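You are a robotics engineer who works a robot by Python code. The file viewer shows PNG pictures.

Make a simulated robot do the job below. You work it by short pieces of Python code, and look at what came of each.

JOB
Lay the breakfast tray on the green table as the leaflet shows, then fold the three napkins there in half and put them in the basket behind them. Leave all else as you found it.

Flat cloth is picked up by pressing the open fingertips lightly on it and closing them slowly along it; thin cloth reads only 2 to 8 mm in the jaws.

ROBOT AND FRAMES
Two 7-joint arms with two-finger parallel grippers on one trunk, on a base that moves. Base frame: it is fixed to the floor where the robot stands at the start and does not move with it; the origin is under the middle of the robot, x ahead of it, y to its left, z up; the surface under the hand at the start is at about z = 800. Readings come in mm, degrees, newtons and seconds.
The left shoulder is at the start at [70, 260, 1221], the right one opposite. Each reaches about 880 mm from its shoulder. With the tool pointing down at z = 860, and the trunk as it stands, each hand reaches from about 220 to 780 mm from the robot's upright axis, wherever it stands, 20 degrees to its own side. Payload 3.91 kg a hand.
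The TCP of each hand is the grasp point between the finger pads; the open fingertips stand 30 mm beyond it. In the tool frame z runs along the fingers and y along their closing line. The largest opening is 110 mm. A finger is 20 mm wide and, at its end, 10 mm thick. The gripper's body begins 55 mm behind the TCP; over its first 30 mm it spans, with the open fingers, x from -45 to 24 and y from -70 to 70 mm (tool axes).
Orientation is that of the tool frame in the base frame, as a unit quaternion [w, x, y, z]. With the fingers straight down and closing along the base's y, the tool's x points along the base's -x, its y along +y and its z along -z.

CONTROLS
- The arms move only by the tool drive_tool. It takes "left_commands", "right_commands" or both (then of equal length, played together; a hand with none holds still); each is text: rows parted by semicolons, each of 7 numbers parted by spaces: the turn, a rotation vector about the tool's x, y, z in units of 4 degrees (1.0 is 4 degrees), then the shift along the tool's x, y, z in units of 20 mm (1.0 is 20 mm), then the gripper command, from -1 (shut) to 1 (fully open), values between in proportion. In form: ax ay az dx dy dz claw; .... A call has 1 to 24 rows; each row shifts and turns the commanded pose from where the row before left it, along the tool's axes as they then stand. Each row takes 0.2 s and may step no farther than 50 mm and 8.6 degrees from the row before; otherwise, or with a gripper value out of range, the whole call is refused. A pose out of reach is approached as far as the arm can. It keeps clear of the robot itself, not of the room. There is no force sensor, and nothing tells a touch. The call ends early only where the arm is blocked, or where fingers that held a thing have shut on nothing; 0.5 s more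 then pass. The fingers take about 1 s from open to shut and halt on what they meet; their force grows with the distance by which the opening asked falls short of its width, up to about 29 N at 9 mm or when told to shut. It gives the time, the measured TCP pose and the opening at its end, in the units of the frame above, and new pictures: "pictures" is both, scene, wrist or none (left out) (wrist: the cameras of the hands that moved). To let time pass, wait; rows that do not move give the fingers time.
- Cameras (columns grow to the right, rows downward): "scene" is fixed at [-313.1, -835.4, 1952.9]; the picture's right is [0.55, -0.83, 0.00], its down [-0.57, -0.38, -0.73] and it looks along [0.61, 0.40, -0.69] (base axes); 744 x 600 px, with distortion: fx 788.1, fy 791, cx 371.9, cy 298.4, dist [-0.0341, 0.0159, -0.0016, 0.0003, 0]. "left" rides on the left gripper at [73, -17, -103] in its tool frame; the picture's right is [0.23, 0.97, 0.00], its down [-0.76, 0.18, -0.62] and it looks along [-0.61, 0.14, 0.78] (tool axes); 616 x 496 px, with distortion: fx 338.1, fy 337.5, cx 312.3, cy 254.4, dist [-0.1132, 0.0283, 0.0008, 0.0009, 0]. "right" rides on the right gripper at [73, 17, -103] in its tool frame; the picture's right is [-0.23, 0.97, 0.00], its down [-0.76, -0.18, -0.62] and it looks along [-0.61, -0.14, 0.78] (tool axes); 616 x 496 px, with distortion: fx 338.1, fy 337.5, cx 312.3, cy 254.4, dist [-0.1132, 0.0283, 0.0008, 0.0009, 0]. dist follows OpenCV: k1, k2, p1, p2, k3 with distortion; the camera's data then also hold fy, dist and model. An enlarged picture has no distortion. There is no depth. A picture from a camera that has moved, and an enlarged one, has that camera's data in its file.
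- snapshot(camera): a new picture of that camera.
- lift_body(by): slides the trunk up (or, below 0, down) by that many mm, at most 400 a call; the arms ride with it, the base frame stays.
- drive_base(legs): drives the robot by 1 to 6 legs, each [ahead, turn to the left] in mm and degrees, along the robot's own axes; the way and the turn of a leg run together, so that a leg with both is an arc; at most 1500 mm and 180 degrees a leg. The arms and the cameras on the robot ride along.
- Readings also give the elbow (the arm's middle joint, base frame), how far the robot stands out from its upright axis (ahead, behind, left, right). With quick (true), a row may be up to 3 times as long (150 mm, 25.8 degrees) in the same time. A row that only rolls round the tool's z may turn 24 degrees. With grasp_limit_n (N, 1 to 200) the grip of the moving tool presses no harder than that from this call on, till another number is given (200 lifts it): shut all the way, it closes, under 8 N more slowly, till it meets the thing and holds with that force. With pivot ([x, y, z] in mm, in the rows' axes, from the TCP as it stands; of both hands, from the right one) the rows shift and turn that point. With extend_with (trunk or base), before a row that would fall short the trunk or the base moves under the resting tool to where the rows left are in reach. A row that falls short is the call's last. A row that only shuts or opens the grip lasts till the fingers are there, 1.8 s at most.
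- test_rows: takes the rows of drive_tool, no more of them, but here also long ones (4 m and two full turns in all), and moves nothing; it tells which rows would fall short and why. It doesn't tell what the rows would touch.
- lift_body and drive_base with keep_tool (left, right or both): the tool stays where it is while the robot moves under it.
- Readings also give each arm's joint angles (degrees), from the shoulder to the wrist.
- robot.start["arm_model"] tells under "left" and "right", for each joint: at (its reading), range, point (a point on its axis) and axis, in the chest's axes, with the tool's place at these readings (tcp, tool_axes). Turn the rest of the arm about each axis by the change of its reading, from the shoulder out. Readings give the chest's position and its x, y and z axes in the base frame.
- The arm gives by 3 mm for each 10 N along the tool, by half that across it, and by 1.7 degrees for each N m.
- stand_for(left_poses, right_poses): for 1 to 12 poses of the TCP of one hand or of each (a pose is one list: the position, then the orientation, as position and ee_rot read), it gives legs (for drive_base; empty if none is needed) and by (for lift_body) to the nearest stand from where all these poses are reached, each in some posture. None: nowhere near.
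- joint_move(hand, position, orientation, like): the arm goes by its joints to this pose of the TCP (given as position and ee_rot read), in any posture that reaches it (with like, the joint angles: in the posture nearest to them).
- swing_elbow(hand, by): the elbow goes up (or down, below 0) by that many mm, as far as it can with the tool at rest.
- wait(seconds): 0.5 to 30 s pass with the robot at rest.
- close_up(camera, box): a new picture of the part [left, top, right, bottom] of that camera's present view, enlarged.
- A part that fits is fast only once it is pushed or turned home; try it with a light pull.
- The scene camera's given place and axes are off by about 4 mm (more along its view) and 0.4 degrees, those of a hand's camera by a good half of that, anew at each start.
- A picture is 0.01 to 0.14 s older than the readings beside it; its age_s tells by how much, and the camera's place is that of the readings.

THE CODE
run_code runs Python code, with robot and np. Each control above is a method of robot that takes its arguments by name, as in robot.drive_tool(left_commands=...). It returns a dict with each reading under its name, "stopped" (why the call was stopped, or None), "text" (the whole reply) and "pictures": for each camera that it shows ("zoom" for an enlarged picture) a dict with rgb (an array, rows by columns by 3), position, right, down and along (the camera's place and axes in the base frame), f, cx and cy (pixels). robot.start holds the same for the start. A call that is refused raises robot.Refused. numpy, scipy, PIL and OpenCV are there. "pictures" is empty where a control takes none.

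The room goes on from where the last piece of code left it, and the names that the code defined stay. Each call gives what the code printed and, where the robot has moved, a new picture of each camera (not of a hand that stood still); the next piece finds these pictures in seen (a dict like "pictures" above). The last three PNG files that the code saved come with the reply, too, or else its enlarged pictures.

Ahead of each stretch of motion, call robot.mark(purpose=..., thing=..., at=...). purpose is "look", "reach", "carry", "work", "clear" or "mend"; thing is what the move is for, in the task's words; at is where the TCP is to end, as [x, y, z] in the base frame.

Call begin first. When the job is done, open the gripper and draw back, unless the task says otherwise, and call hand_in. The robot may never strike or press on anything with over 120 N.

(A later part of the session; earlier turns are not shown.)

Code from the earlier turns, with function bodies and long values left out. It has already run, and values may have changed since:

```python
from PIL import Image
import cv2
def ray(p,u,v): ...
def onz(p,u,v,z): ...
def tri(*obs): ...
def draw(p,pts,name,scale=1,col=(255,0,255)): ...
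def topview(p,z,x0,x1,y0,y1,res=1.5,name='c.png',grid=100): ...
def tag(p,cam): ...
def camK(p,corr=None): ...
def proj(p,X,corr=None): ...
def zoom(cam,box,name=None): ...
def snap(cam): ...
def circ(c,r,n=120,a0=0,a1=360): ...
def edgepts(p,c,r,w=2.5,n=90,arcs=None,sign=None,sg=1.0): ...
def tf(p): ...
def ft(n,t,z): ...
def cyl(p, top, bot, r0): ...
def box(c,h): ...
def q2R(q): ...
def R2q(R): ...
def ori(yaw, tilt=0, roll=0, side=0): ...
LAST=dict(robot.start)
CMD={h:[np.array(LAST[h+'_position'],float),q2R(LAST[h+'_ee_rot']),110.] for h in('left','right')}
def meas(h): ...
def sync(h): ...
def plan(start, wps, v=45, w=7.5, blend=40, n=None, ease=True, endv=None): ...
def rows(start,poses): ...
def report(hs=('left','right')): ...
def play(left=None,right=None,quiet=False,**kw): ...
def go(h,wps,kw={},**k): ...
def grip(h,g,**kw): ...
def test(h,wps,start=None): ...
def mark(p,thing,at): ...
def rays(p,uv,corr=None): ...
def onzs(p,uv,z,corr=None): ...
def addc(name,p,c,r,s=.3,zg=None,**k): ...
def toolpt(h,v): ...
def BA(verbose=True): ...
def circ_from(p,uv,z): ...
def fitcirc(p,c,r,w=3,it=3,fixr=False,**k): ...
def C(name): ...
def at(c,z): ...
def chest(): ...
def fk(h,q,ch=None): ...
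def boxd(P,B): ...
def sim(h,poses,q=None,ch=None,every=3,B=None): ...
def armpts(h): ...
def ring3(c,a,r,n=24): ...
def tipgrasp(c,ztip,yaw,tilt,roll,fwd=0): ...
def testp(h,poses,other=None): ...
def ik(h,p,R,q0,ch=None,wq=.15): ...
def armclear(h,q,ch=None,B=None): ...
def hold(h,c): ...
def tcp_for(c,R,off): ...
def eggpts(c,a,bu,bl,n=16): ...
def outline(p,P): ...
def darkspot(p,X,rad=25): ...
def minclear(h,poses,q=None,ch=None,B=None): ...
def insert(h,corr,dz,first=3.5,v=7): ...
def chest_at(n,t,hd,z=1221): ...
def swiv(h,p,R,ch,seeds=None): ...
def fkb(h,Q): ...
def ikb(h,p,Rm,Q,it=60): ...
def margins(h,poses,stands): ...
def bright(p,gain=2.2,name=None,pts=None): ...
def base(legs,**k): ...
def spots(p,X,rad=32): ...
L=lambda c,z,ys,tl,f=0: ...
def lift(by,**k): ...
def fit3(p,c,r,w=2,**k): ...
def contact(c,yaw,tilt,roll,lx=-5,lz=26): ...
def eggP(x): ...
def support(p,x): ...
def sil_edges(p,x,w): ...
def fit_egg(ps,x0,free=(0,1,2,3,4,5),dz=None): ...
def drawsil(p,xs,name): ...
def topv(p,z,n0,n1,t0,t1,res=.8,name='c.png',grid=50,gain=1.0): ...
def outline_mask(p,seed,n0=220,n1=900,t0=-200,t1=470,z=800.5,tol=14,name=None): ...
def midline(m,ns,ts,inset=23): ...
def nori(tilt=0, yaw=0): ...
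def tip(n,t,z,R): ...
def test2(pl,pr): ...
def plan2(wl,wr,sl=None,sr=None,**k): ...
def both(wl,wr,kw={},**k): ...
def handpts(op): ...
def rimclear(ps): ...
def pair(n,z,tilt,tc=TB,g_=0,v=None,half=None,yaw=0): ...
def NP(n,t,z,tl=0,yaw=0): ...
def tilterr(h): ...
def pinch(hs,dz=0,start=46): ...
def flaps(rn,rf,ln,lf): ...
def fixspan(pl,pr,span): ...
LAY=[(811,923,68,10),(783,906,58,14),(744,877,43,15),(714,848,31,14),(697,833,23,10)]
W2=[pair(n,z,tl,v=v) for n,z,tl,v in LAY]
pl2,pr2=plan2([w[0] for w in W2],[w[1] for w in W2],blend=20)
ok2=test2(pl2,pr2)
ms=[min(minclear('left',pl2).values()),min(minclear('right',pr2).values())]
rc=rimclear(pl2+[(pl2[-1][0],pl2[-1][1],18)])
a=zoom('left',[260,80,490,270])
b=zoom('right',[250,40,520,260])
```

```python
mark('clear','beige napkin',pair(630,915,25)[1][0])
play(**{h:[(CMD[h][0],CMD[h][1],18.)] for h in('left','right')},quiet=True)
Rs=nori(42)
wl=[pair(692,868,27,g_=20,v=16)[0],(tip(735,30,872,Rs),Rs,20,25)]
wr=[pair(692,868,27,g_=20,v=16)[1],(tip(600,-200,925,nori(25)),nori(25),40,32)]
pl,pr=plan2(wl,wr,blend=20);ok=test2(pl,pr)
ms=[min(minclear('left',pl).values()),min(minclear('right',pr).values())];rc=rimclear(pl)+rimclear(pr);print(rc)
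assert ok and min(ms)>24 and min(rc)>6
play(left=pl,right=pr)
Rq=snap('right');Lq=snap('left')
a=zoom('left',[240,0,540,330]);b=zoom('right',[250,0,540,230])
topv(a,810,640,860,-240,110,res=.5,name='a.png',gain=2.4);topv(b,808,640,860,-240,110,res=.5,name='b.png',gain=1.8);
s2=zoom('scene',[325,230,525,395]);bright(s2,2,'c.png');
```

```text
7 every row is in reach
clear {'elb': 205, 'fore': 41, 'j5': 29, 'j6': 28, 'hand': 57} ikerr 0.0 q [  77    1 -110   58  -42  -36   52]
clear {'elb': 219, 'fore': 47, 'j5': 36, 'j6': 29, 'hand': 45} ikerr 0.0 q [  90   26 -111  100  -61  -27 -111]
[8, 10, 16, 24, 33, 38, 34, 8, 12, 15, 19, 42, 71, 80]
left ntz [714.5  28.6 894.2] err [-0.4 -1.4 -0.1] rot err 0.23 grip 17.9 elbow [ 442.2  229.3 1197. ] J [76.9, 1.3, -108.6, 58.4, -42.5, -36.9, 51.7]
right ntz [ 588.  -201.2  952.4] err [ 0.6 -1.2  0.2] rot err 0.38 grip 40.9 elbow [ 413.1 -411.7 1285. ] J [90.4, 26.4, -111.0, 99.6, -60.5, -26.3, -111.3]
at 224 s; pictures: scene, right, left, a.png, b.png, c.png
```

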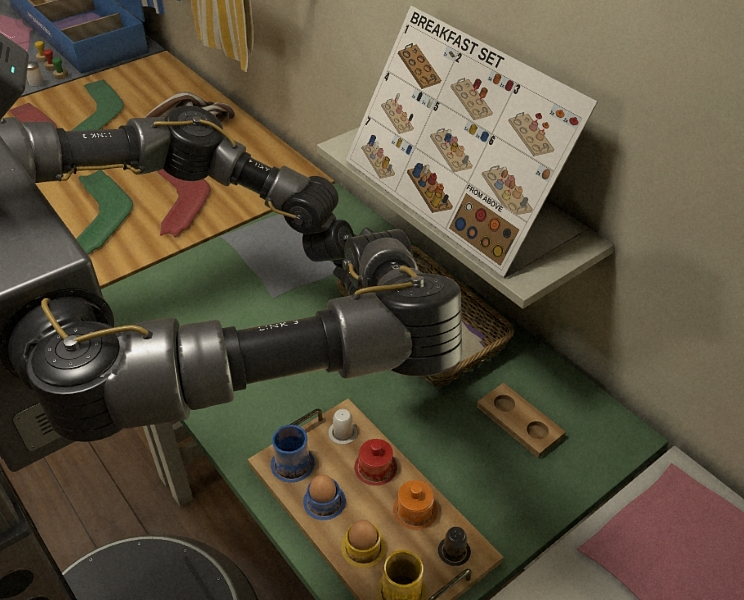

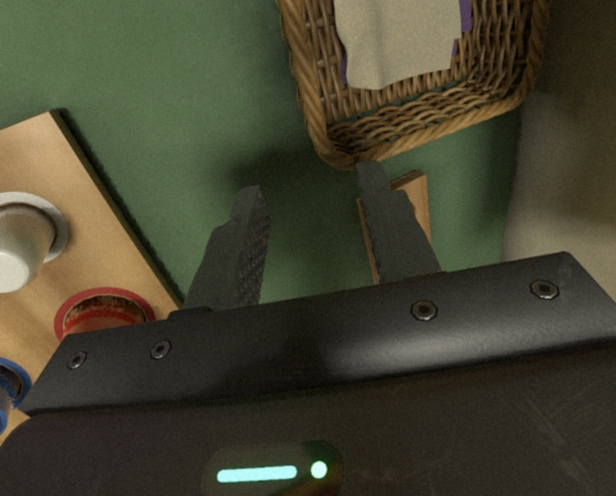

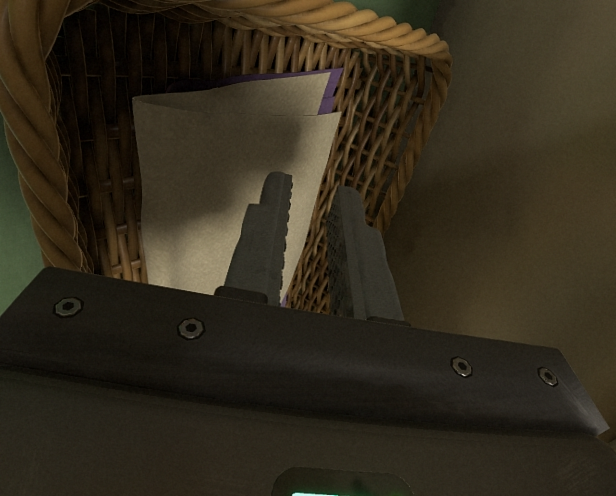

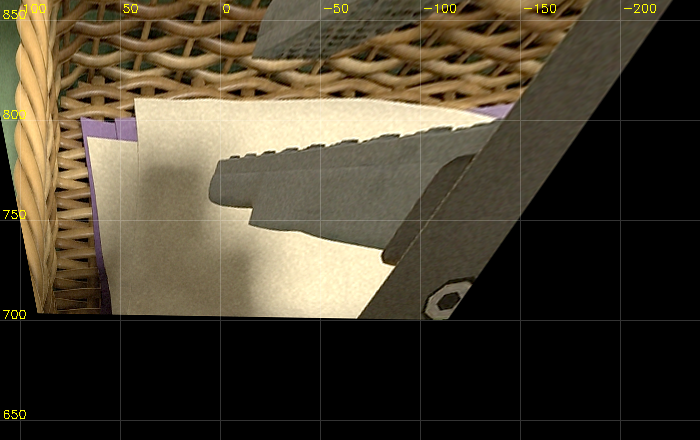

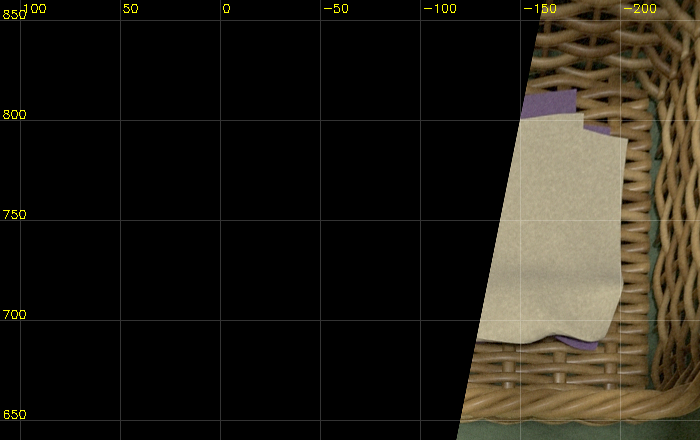

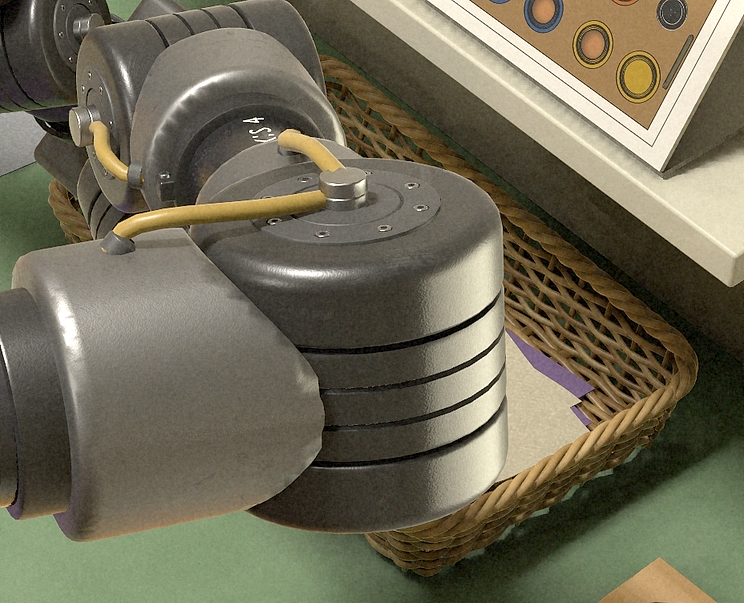

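```python
ps=snap('scene'); pl=snap('left'); pr=snap('right')
```

```text
at 224 s; pictures: none, as the robot has not moved
```

```python
Image.fromarray(ps['rgb']).save('a.png')
Image.fromarray(cv2.resize(bright(pl,1.5)['rgb'],None,fx=1.6,fy=1.6,interpolation=cv2.INTER_CUBIC)).save('b.png')
topv(pl,808,620,870,-260,130,.45,'c.png',gain=1.6)
print(LAST['text'])
```

```text
clock: 223.9
left_position: [687.0, -198.4, 894.2]
left_ee_rot: [0.29, 0.757, 0.547, 0.208]
left_grip_width: 17.9
left_joint angles: [76.9, 1.3, -108.6, 58.4, -42.5, -36.9, 51.7]
left_elbow: [492.0, 78.0, 1197.0]
right_position: [494.4, -376.5, 952.4]
right_ee_rot: [0.173, 0.791, 0.573, 0.127]
right_grip_width: 40.9
right_joint angles: [90.4, 26.4, -111.0, 99.6, -60.5, -26.3, -111.3]
right_elbow: [262.0, -521.0, 1285.0]
left joints allow a turn about the tool's z of: [250.0, -260.0]
right joints allow a turn about the tool's z of: [290.0, -70.0]
trunk travel left (down, up): [-804.0, 136.0]
robot x, y, heading: [0.1, -3.4, -19.7]
stands out: [750.0, 280.0, 320.0, 480.0]
chest position: [0.3, -0.2, 1292.9]
chest axes: [[0.9415, -0.3371, -0.0003], [0.3371, 0.9415, 0.0001], [0.0002, -0.0002, 1.0]]
at 224 s; pictures: a.png, b.png, c.png
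```

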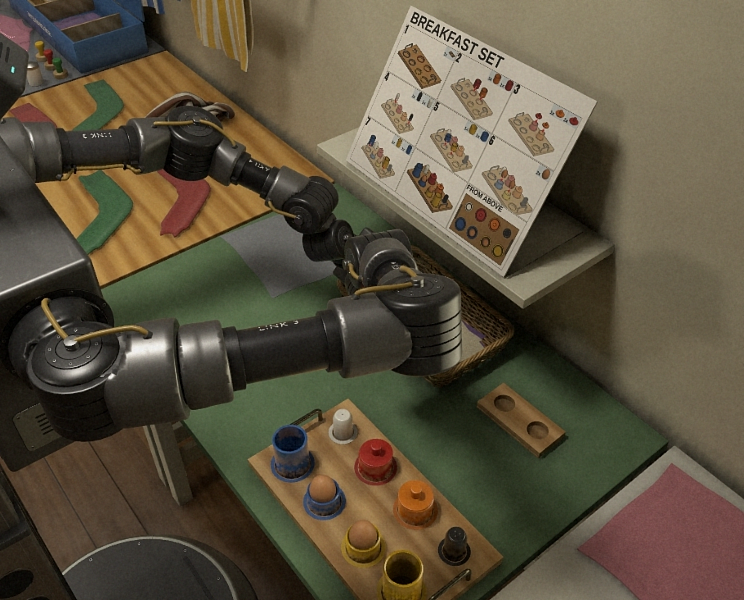

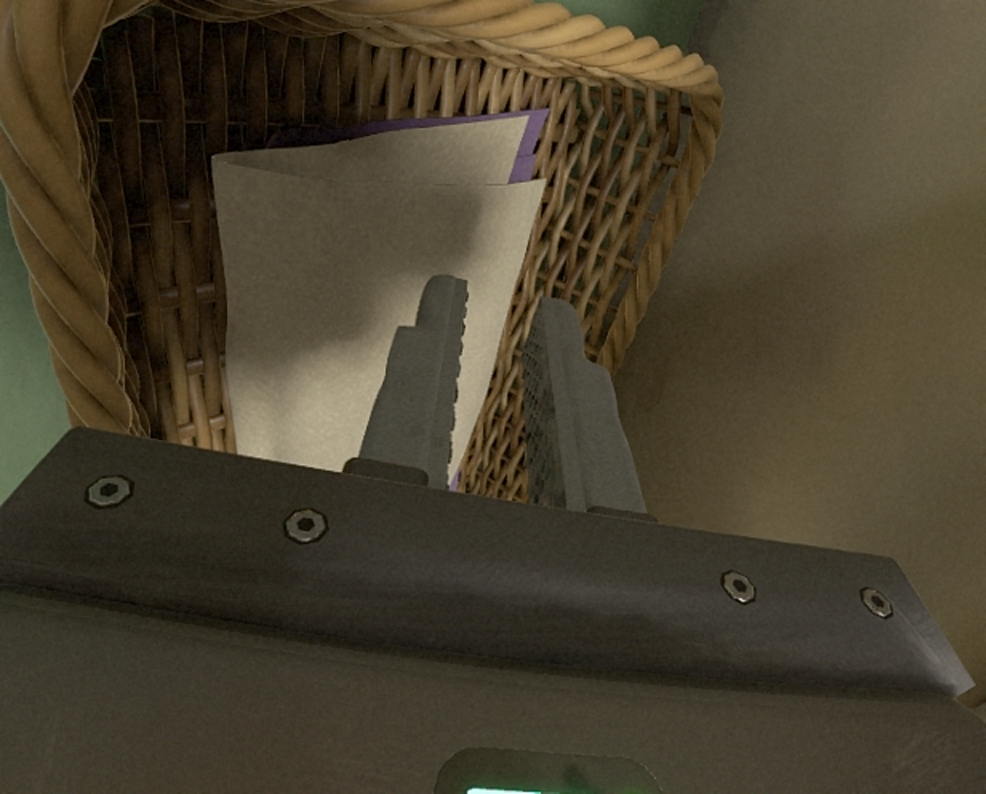

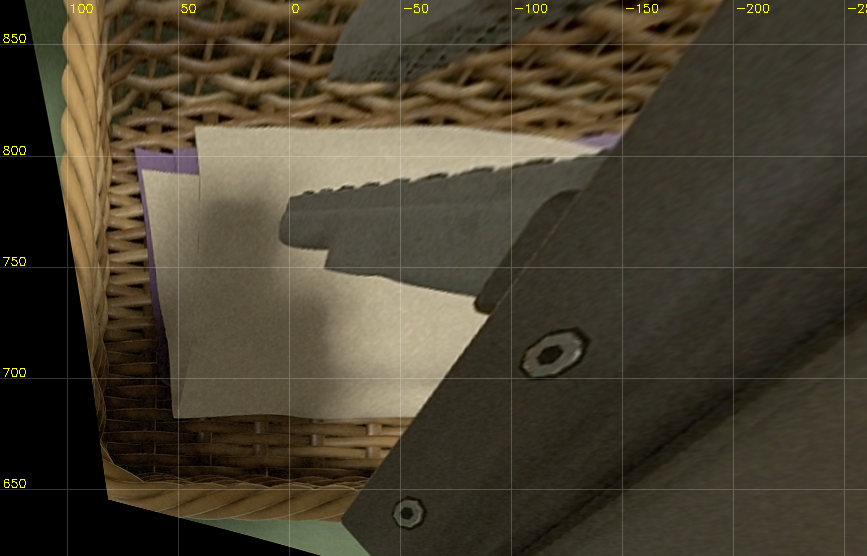

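```python
for tl in (32,36,40):
    R=nori(tl)
    def cp(n,t,z,R=R,tl=tl):
        a=np.radians(tl);return tip(n+8.4*np.cos(a),t,z+8.4*np.sin(a),R)
    wp=[(cp(804,24,822),R,0,14),(cp(804,24,807),R,0,6),(cp(797,44,807),R,0,6)]
    P=plan(CMD['left'],wp)
    print(tl,len(P));minclear('left',P);print(rimclear(P));testp('left',P)
z=zoom('left',[250,50,400,170]);Image.fromarray(bright(z,1.6)['rgb']).save('a.png')
print(tf(onz(pl,540/1.6,181/1.6,809)), tf(onz(pl,527/1.6,116/1.6,808)), tf(onz(pl,548/1.6,109/1.6,807)), tf(onz(pl,535/1.6,154/1.6,807.5)))
```

```text
32 14
clear {'elb': 204, 'fore': 22, 'j5': 17, 'j6': 11, 'hand': 61} ikerr 27.7 q [ 61 -15 -26   8   0 -38 -59]
[32, 28, 25, 28, 35, 42, 51, 52, 50, 47, 45, 43, 42, 41]
14 left hand would fall short: row 6, 7, 8, 9 (row 6: the arm is stretched; short by 5.0 mm and 1.0 degrees; the last pose is in reach with the trunk moved by -100.0 mm; with extend_with the robot looks for a place from which the rows are in reach)
36 13
clear {'elb': 204, 'fore': 26, 'j5': 19, 'j6': 18, 'hand': 62} ikerr 21.5 q [ 57 -13 -31  14   0 -38 -55]
[31, 26, 23, 27, 33, 40, 45, 42, 38, 36, 34, 33, 32]
13 left hand would fall short: row 6, 7, 8 (row 6: the arm is stretched; short by 6.0 mm and 0.0 degrees; the last pose is in reach with the trunk moved by -50.0 mm; with extend_with the robot looks for a place from which the rows are in reach)
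40 13
clear {'elb': 204, 'fore': 32, 'j5': 21, 'j6': 25, 'hand': 62} ikerr 15.7 q [ 56 -12 -38  16   0 -36 -49]
[31, 24, 20, 24, 28, 33, 36, 33, 30, 27, 25, 24, 23]
13 left hand would fall short: row 7, 8 (row 7: the arm is stretched; short by 13.0 mm and 0.0 degrees; the last pose is in reach with the trunk moved by -50.0 mm; with extend_with the robot looks for a place from which the rows are in reach)
[809.   41.6 809. ] [793.3  65.9 808. ] [804.6  68.9 807. ] [803.5  51.9 807.5]
at 224 s; pictures: scene, a.png
```

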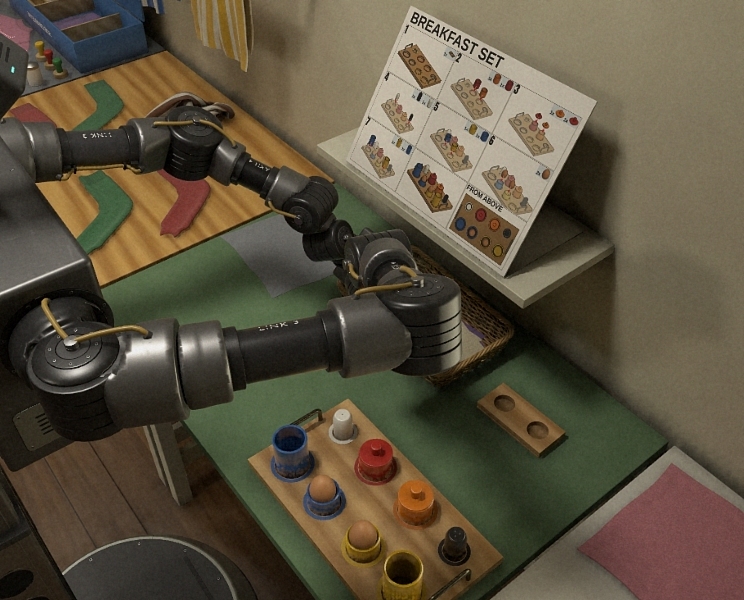

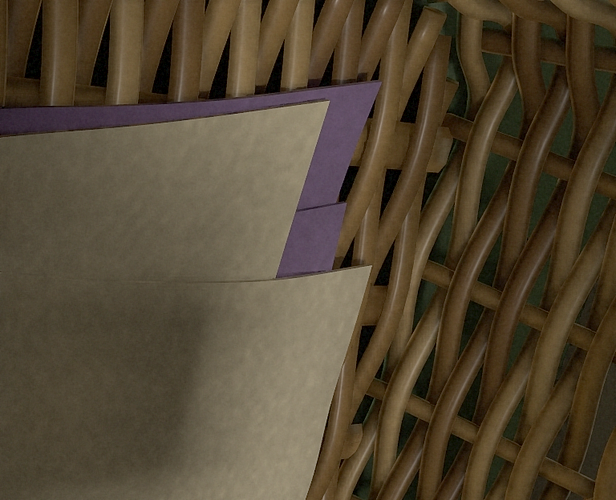

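```python
def cpt(n,t,z,tl,yw):
    R=nori(tl,yw);y=R.apply([0,1,0]);y=y if y[2]>0 else -y
    return ft(n,t,z)+8.4*y-R.apply([0,0,30])
for tl,yw in ((44,0),(47,0),(50,0),(44,-10),(47,-10),(44,-18)):
    R=nori(tl,yw)
    wp=[(cpt(803,24,822,tl,yw),R,0,14),(cpt(803,24,807,tl,yw),R,0,6),(cpt(797,44,807,tl,yw),R,0,6)]
    P=plan(CMD['left'],wp)
    print(tl,yw,len(P));minclear('left',P);print(rimclear(P));testp('left',P)
```

```text
44 0 13
clear {'elb': 204, 'fore': 39, 'j5': 27, 'j6': 35, 'hand': 62} ikerr 10.5 q [ 58 -14 -46  10   0 -30 -41]
[30, 23, 17, 21, 24, 26, 26, 24, 21, 20, 18, 16, 16]
13 left hand would fall short: row 7, 8 (row 7: the arm is stretched; short by 8.0 mm and 0.0 degrees; the last pose is in reach with the trunk moved by -150.0 mm; with extend_with the robot looks for a place from which the rows are in reach)
47 0 13
clear {'elb': 204, 'fore': 45, 'j5': 34, 'j6': 41, 'hand': 62} ikerr 7.6 q [ 59 -16 -55   2  -1 -23 -33]
[30, 21, 15, 18, 20, 21, 20, 19, 18, 16, 15, 13, 13]
13 left hand would fall short: row 7 (row 7: the arm is stretched; short by 10.0 mm and 1.0 degrees; another posture of the arm reaches the last pose; with extend_with the robot looks for a place from which the rows are in reach)
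50 0 13
clear {'elb': 204, 'fore': 52, 'j5': 40, 'j6': 46, 'hand': 63} ikerr 5.2 q [ 54  -8 -64  23   0 -33 -24]
[29, 20, 13, 14, 15, 15, 15, 16, 16, 14, 12, 11, 10]
13 left hand would fall short: row 7 (row 7: the arm is stretched; short by 6.0 mm and 0.0 degrees; another posture of the arm reaches the last pose; with extend_with the robot looks for a place from which the rows are in reach)
44 -10 13
clear {'elb': 204, 'fore': 37, 'j5': 26, 'j6': 34, 'hand': 62} ikerr 8.7 q [  68  -13 -146   16  -18    2   56]
[30, 23, 17, 19, 22, 24, 25, 22, 19, 17, 16, 14, 14]
13 left hand would fall short: row 7 (row 7: the arm is stretched; short by 8.0 mm and 1.0 degrees; another posture of the arm reaches the last pose; with extend_with the robot looks for a place from which the rows are in reach)
47 -10 13
clear {'elb': 204, 'fore': 45, 'j5': 33, 'j6': 41, 'hand': 62} ikerr 7.2 q [  62  -15 -118    2  -18   -1   25]
[30, 21, 14, 17, 19, 20, 18, 17, 16, 14, 13, 11, 10]
13 every row is in reach
44 -18 13
clear {'elb': 204, 'fore': 35, 'j5': 24, 'j6': 33, 'hand': 62} ikerr 5.4 q [  63  -14 -125    2  -17    9   27]
[30, 23, 16, 19, 21, 25, 25, 23, 20, 19, 17, 15, 15]
13 left hand would fall short: row 8 (row 8: joint 3 at its end (1 is at the shoulder); short by 6.0 mm and 0.0 degrees; another posture of the arm reaches the last pose; with extend_with the robot looks for a place from which the rows are in reach)
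at 224 s; pictures: scene
```

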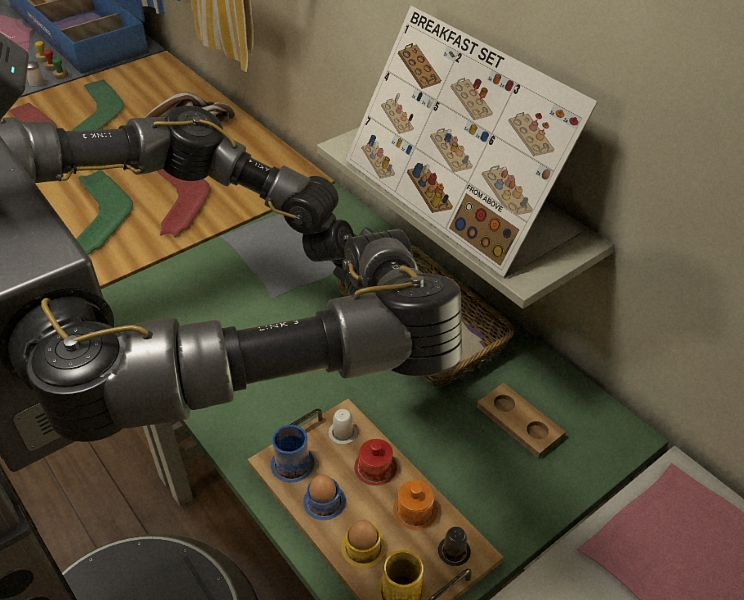

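```python
R=nori(42)
P=plan(CMD['left'],[(cpt(800,24,862,42,0),R,0,18)])
minclear('left',P);print(rimclear(P));testp('left',P)
print(rimclear([(P[-1][0]-[0,0,dz],R,0) for dz in(0,20,40,45)]))
```

```text
clear {'elb': 204, 'fore': 21, 'j5': 13, 'j6': 1, 'hand': 59} ikerr 0.0 q [ 70 -15 -96   9 -32 -19  19]
[33, 33, 35, 43, 54, 57]
6 every row is in reach
[57, 44, 31, 27]
at 224 s; pictures: scene
```

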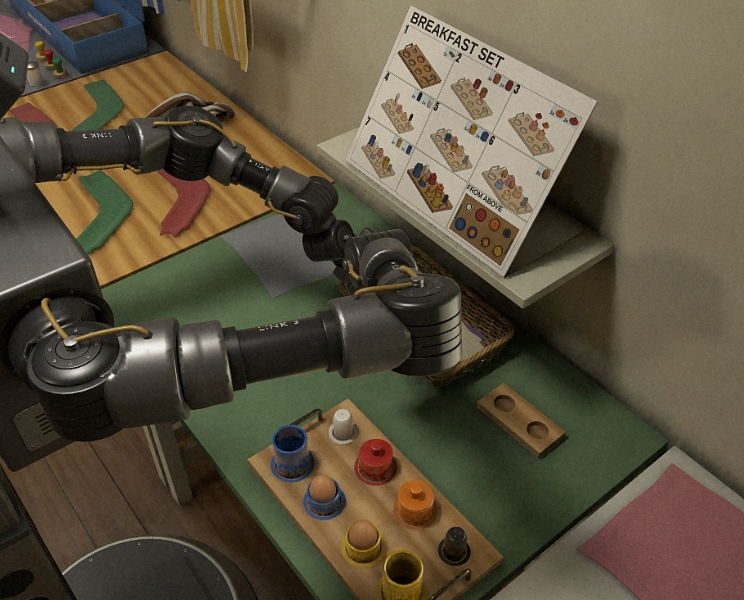

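```python
c0,A0=chest()
for dz in(50,70,90):
  ch=(c0-[0,0,dz],A0)
  q=np.array(LAST['left_joint angles'],float)
  for s in np.linspace(0,dz,8): q,e=ik('left',CMD['left'][0],CMD['left'][1],q,(c0-[0,0,s],A0))
  print('dz',dz,np.round(q))
  for tl in(44,46):
    R=nori(tl)
    wp=[(cpt(803,24,822,tl,0),R,0,14),(cpt(803,24,807,tl,0),R,0,6),(cpt(797,44,807,tl,0),R,0,6)]
    P=plan(CMD['left'],wp);minclear('left',P,q=q,ch=ch);print(min(rimclear(P)))
# later poses
poses=[pair(816,944,73)[0],pair(697,836,23)[0],pair(760,947,75)[0]]
posesR=[pair(816,944,73)[1],pair(697,836,23)[1],pair(760,947,75)[1]]
print(LAST['chest position'])
```

```text
dz 50 [  81.    3. -105.   64.  -50.  -38.   55.]
clear {'elb': 191, 'fore': 29, 'j5': 17, 'j6': 35, 'hand': 62} ikerr 0.0 q [  74   -7 -112   30  -33  -21   39]
16
clear {'elb': 191, 'fore': 35, 'j5': 22, 'j6': 39, 'hand': 62} ikerr 0.0 q [  73   -5 -112   34  -31  -25   40]
13
dz 70 [  83.    4. -104.   66.  -53.  -38.   57.]
clear {'elb': 187, 'fore': 27, 'j5': 15, 'j6': 35, 'hand': 62} ikerr 0.0 q [  76   -5 -110   36  -35  -24   40]
16
clear {'elb': 187, 'fore': 32, 'j5': 20, 'j6': 39, 'hand': 62} ikerr 0.0 q [  76   -3 -111   39  -33  -27   41]
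13
dz 90 [  85.    4. -102.   67.  -56.  -37.   58.]
clear {'elb': 184, 'fore': 25, 'j5': 13, 'j6': 35, 'hand': 62} ikerr 0.0 q [  78   -3 -109   40  -38  -26   41]
16
clear {'elb': 184, 'fore': 31, 'j5': 18, 'j6': 39, 'hand': 62} ikerr 0.0 q [  78   -2 -110   43  -36  -28   42]
13
[0.3, -0.2, 1292.9]
at 224 s; pictures: none, as the robot has not moved
```

```python
HALF=104
Wp=[pair(530,968,30,25,yaw=-12),pair(585,975,50,-45,yaw=-2),pair(668,972,66),pair(760,947,75),pair(816,944,73),pair(811,926,68),pair(783,909,58),pair(744,880,43),pair(714,851,31),pair(697,836,23)]
for z in(1293,1253):
    print(z)
    print(np.round(margins('left',[w[0] for w in Wp],[(0,0,-1.3,z)])),np.round(margins('right',[w[1] for w in Wp],[(0,0,-1.3,z)])))
    pp=pair(388,798.6,0,297,yaw=-4);pu=pair(410,936,10,297,yaw=-4)
    print(np.round(margins('left',[pp[0],pu[0]],[(0,0,24.7,z)])),np.round(margins('right',[pp[1],pu[1]],[(0,0,24.7,z)])))
    ch=(c0-[0,0,1293-z],A0)
    for i,h in enumerate(('left','right')):
        q=np.array(LAST[h+'_joint angles'],float)
        P=plan([Wp[0][i][0],Wp[0][i][1],0],[w[i] for w in Wp[1:]],v=20)
        P0=plan(CMD[h],[Wp[0][i]])
        for p_,R_,g_ in P0: q,e=ik(h,p_,R_,q,ch)
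        minclear(h,P,q=q,ch=ch)
    # grey pinch + drag
    G=[(ft(585,305,828.6),nori(0,-4),0),(ft(300,305,835),nori(0,-4),0),(ft(450,305,835),nori(0,-4),0)]
    print('drag',np.round(margins('left',G,[(0,0,-1.3,z),(0,0,24.7,z)])))
```

```text
1293
[[25. 13. 34. 32. 27. 28. 30. 29. 26. 21.]] [[16. 23. 39. 38. 36. 35. 36. 35. 36. 34.]]
[[26. 26.]] [[17. 12.]]
clear {'elb': 199, 'fore': 58, 'j5': 47, 'j6': 36, 'hand': 31} ikerr 0.0 q [  86   -9 -138   52  -40    1   75]
clear {'elb': 218, 'fore': 56, 'j5': 45, 'j6': 35, 'hand': 30} ikerr 0.0 q [  90    3 -145   64  -30    0 -108]
drag [[  26.   14.   25.]
 [-131.   24.   24.]]
1253
[[24. 14. 31. 34. 30. 31. 32. 30. 25. 22.]] [[18. 18. 36. 38. 37. 37. 36. 36. 36. 32.]]
[[24. 25.]] [[16. 13.]]
clear {'elb': 190, 'fore': 55, 'j5': 44, 'j6': 35, 'hand': 31} ikerr 0.0 q [  89   -6 -131   57  -46   -2   72]
clear {'elb': 212, 'fore': 57, 'j5': 46, 'j6': 36, 'hand': 30} ikerr 0.0 q [  96    4 -144   69  -32    0 -107]
drag [[ 24.   8.  23.]
 [-70.  23.  24.]]
at 224 s; pictures: none, as the robot has not moved
```

```python
TL=47.5;R=nori(TL)
mark('mend','even out the layers of the folded beige napkin',cpt(803,24,814,TL,0))
lift(-42,keep_tool='both')
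wp=[(cpt(780,25,845,TL,0),nori(45),6,16),(cpt(803,24,814,TL,0),R,0,12)]
P=plan(CMD['left'],wp)
m=minclear('left',P);rc=rimclear(P);print(rc);testp('left',P)
P2=plan(P[-1],[(cpt(803,24,807,TL,0),R,0,6),(cpt(797,44,807,TL,0),R,0,6)]);m2=minclear('left',P+P2);print(rimclear(P2))
if min(m.values())>22 and min(rc)>8:
    play(left=P)
    pl=snap('left');Image.fromarray(cv2.resize(bright(pl,1.7)['rgb'],None,fx=1.6,fy=1.6,interpolation=cv2.INTER_CUBIC)).save('b.png')
    print(tf(meas('left')[0]),tf(CMD['left'][0]),LAST['left_joint angles']);minclear('left',[CMD['left']])
```

```text
stopped None chest [   0.1   -0.1 1253.7]
left ntz [714.6  28.8 895. ] err [0. 0. 0.] rot err 0.00 grip 17.9 elbow [ 449.2  236.9 1186. ] J [81.0, 2.6, -106.9, 63.2, -48.3, -36.9, 55.6]
right ntz [ 588.4 -200.6  952.3] err [0. 0. 0.] rot err 0.00 grip 40.9 elbow [ 411.8 -414.2 1272. ] J [94.7, 26.8, -109.4, 102.1, -64.5, -23.1, -108.5]
clear {'elb': 194, 'fore': 38, 'j5': 27, 'j6': 37, 'hand': 61} ikerr 0.0 q [  71  -12 -114   22  -28  -21   37]
[31, 23, 20, 22, 22, 19, 17, 18]
8 every row is in reach
clear {'elb': 194, 'fore': 38, 'j5': 27, 'j6': 37, 'hand': 61} ikerr 0.0 q [  72   -6 -115   32  -28  -25   41]
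[18, 17, 16, 14, 13, 12]
left ntz [786.8  24.1 840.4] err [ 0.3  0.1 -0.1] rot err 0.08 grip 0.0 elbow [ 414.3  148.4 1121. ] J [70.6, -11.4, -112.9, 22.0, -28.1, -21.4, 36.4]
[786.8  24.1 840.4] [786.6  24.  840.5] [70.6, -11.4, -112.9, 22.0, -28.1, -21.4, 36.4]
clear {'elb': 210, 'fore': 48, 'j5': 38, 'j6': 59, 'hand': 115} ikerr 0.0 q [  71  -11 -113   22  -28  -21   36]
at 227 s; pictures: scene, left, b.png
```

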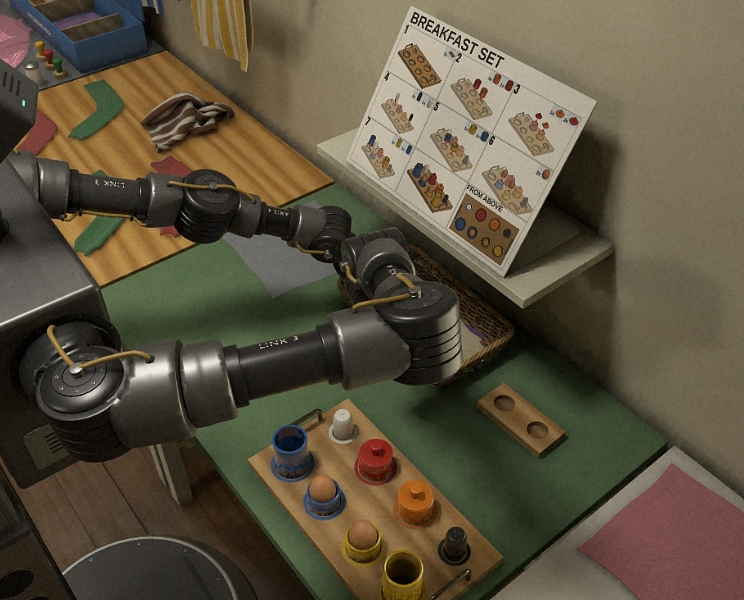

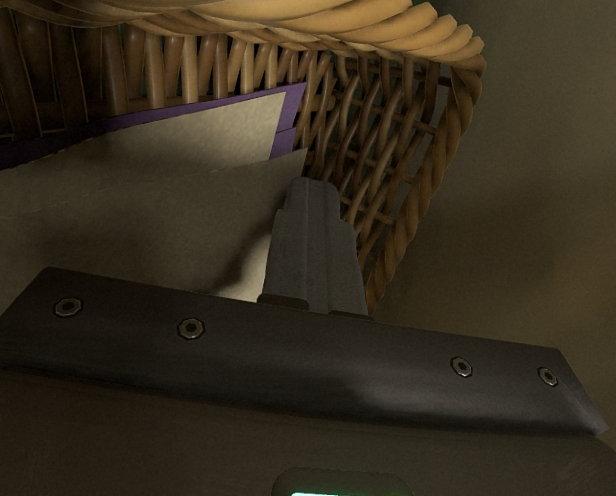

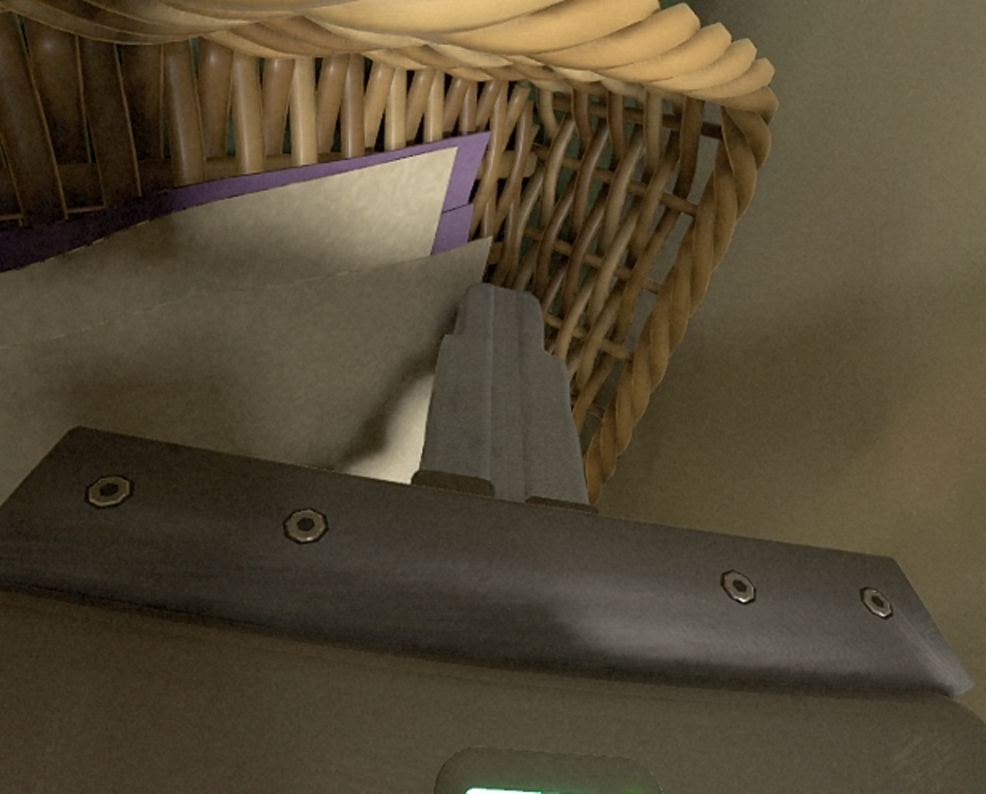

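```python
for zz in(805,807,809,811,813):
    print(zz,tf(onz(pl,492/1.6,237/1.6,zz)),tf(onz(pl,457/1.6,147/1.6,zz)),tf(onz(pl,490/1.6,131/1.6,zz)))
print(tf(pl['position']))
# earlier camera place
Rq=nori(42);cam0=ft(714.5,28.6,894.2)+Rq.apply([73,-17,-103]);print(tf(cam0))
for nm,Pt in(('upperL',ft(809,41.6,809)),('lowerL',ft(793.3,65.9,808)),('purple',ft(804.6,68.9,807))):
    print(nm,[np.round(tf(cam0+(Pt-cam0)*(zz-cam0[2])/(Pt[2]-cam0[2])),1) for zz in(805,809,813)])
print(proj(pl,np.array([ft(803,34,814),ft(803,34,809),ft(803,34,807)]))*1.6)
```

```text
805 [816.4  39.9 805. ] [796.3  64.8 805. ] [806.3  68.5 805. ]
807 [813.9  41.1 807. ] [794.2  65.5 807. ] [804.  69. 807.]
809 [811.4  42.4 809. ] [792.1  66.2 809. ] [801.7  69.6 809. ]
811 [808.8  43.6 811. ] [790.   66.8 811. ] [799.3  70.2 811. ]
813 [806.3  44.8 813. ] [787.9  67.5 813. ] [797.   70.8 813. ]
[699.   96.1 897.3]
[632.9 101.6 959.4]
upperL [array([813.7,  40. , 805. ]), array([809. ,  41.6, 809. ]), array([804.3,  43.2, 813. ])]
lowerL [array([796.5,  65.2, 805. ]), array([792.2,  66.1, 809. ]), array([788. ,  67.1, 813. ])]
purple [array([806.9,  68.5, 805. ]), array([802.3,  69.3, 809. ]), array([797.8,  70.2, 813. ])]
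[[477.1 279.1]
 [463.8 270.7]
 [458.6 267.4]]
at 227 s; pictures: none, as the robot has not moved
```

```python
P=plan(CMD['left'],[(cpt(802,24,807,TL,0),R,0,4)]);play(left=P)
pl=snap('left');Image.fromarray(cv2.resize(bright(pl,1.7)['rgb'],None,fx=1.6,fy=1.6,interpolation=cv2.INTER_CUBIC)).save('b.png')
```

```text
left ntz [786.6  23.9 836.7] err [ 1.  -0.1  3.2] rot err 0.55 grip 0.0 elbow [ 408.7  140.2 1115. ] J [69.4, -12.7, -112.8, 18.3, -26.8, -20.1, 34.9]
at 228 s; pictures: scene, left, b.png
```

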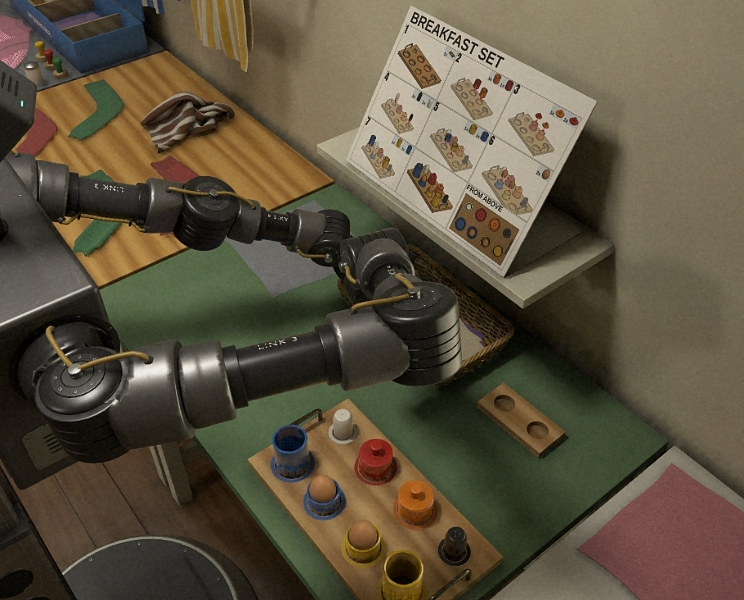

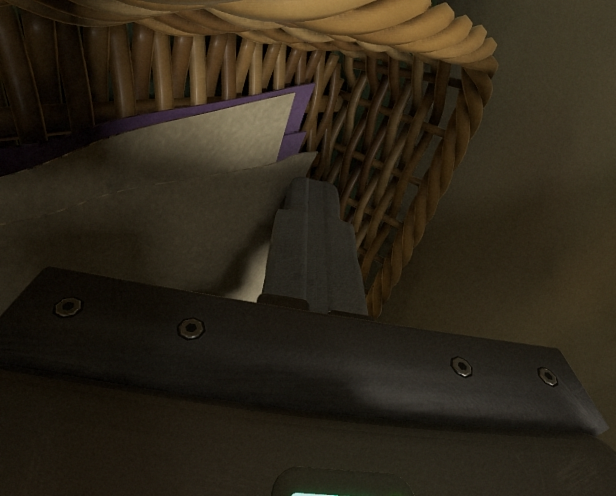

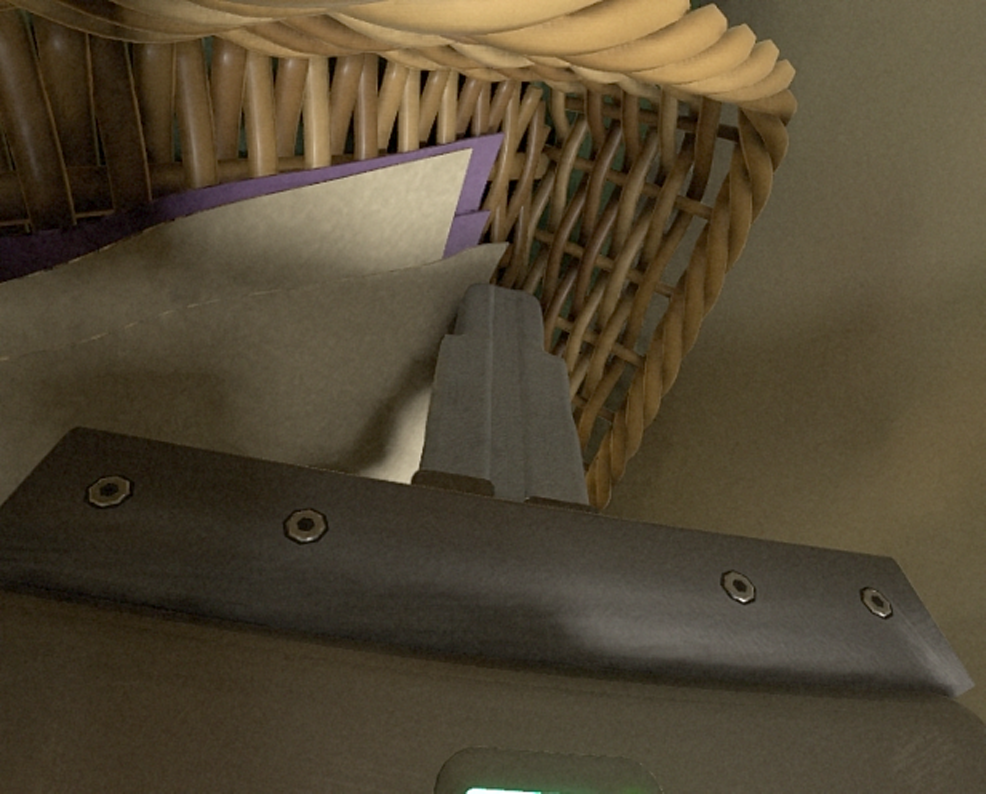

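```python
mark('work','even out the layers of the folded beige napkin',cpt(797,45,809.2,TL,0))
P=plan(CMD['left'],[(cpt(802.5,24,809.1,TL,0),R,0,3),(cpt(797,45,809.2,TL,0),R,0,4)],blend=1);play(left=P)
pl=snap('left');Image.fromarray(cv2.resize(bright(pl,1.7)['rgb'],None,fx=1.6,fy=1.6,interpolation=cv2.INTER_CUBIC)).save('b.png')
pr=snap('right');Image.fromarray(cv2.resize(bright(pr,1.7)['rgb'],None,fx=1.6,fy=1.6,interpolation=cv2.INTER_CUBIC)).save('c.png')
```

```text
left ntz [781.3  43.6 837. ] err [ 0.7 -1.4  1.3] rot err 0.45 grip 0.0 elbow [ 426.7  187.3 1127. ] J [72.1, -5.3, -113.2, 33.3, -27.6, -26.0, 39.0]
at 230 s; pictures: scene, left, b.png, c.png
```

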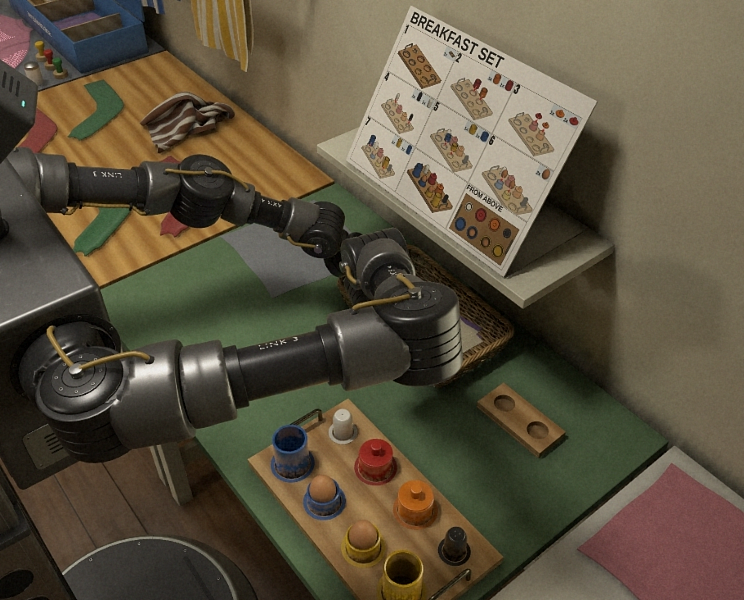

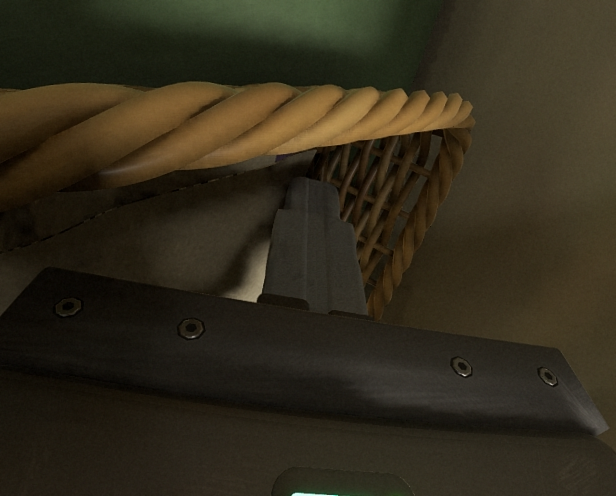

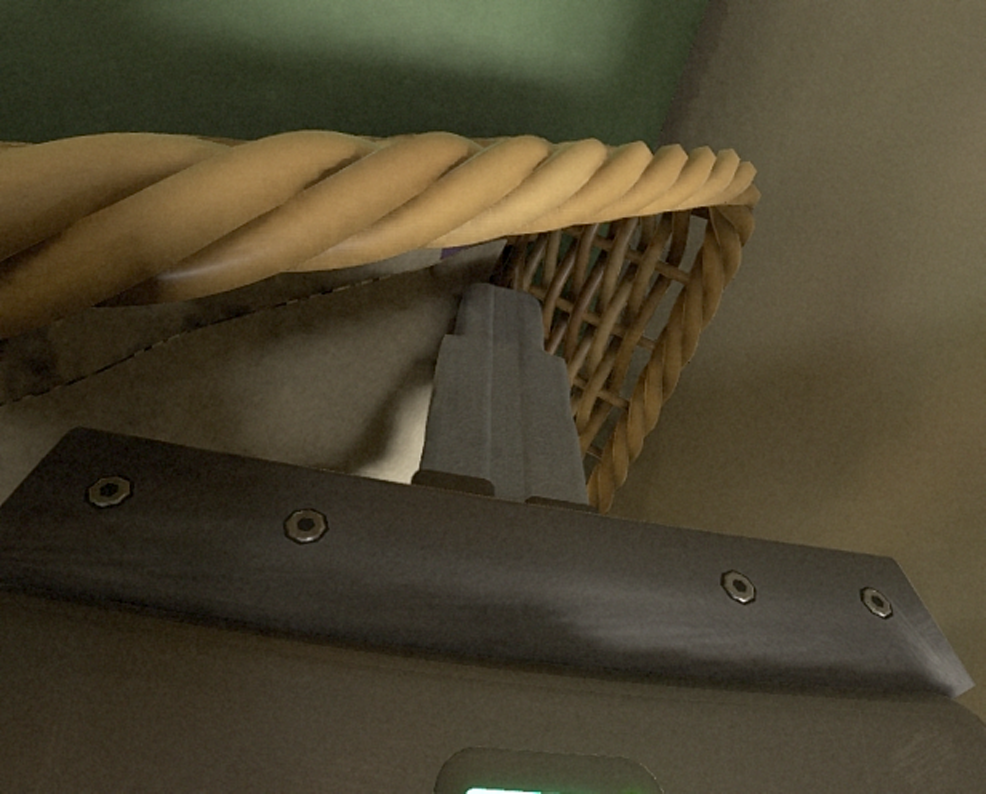

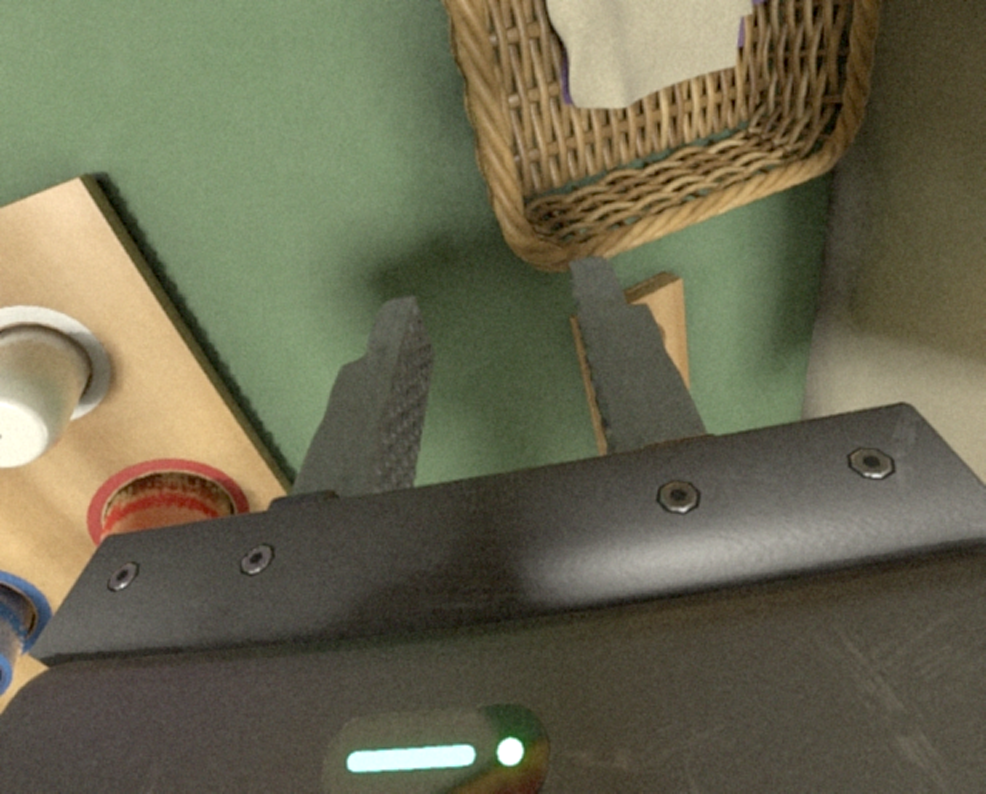

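```python
zr=zoom('right',[320,0,500,145]);Image.fromarray(bright(zr,1.3)['rgb']).save('a.png')
topv(zr,808,660,840,-230,-110,.22,'b.png',gain=1.3,grid=20)
zl=zoom('left',[220,110,370,230]);Image.fromarray(bright(zl,2.5)['rgb']).save('c.png')
```

```text
at 230 s; pictures: a.png, b.png, c.png
```

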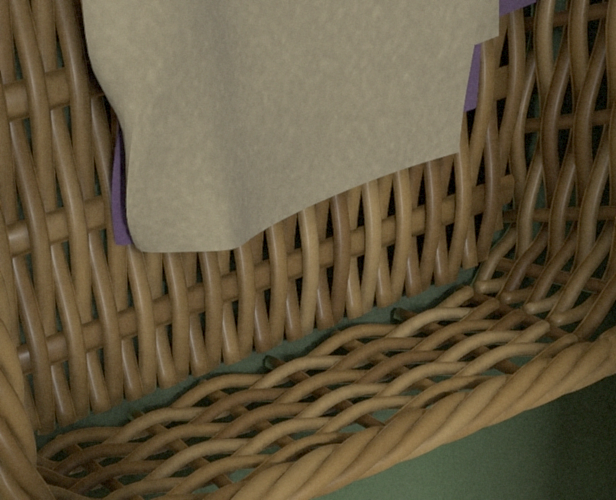

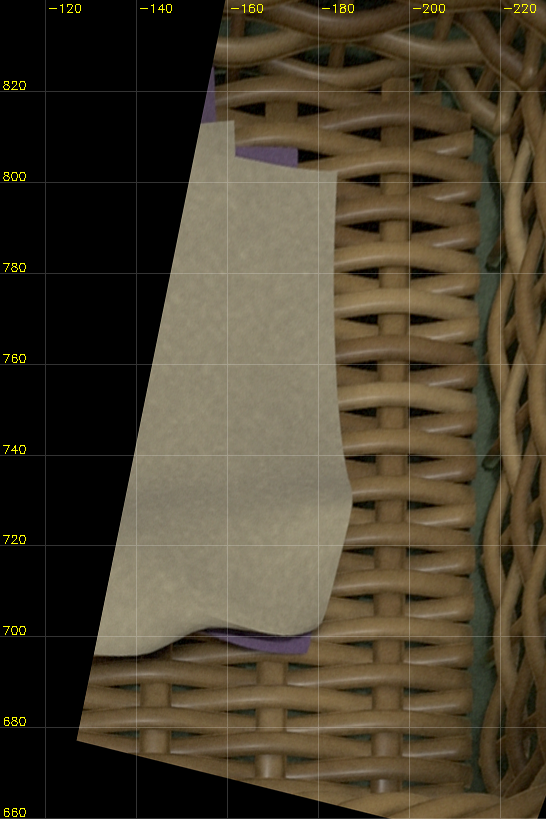

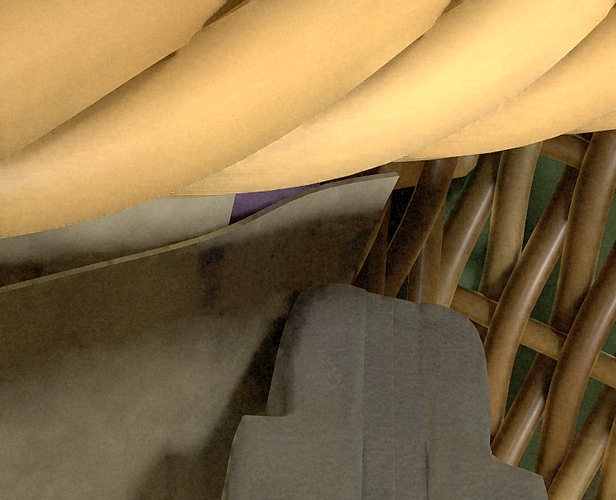

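```python
wp=[(cpt(700,-180,890,40,0),nori(40),14,32),(cpt(775,-158,858,47,0),nori(47),0,22),(cpt(806,-152,822,TL,0),R,0,12)]
P=plan(CMD['right'],wp)
m=minclear('right',P);rc=rimclear(P);print(rc);testp('right',P)
P2=plan(P[-1],[(cpt(811,-155,808,TL,0),R,0,6),(cpt(803,-175,808,TL,0),R,0,6)]);m2=minclear('right',P+P2);print(rimclear(P2))
```

```text
clear {'elb': 202, 'fore': 39, 'j5': 27, 'j6': 37, 'hand': 38} ikerr 0.0 q [  76    5 -118   43  -24  -22 -141]
[66, 43, 34, 45, 52, 40, 29, 26, 26, 26, 25, 23, 24]
13 every row is in reach
clear {'elb': 200, 'fore': 39, 'j5': 27, 'j6': 37, 'hand': 38} ikerr 0.0 q [  75    7 -119   44  -22  -22 -142]
[23, 24, 25, 23, 21, 19, 18]
at 230 s; pictures: scene
```

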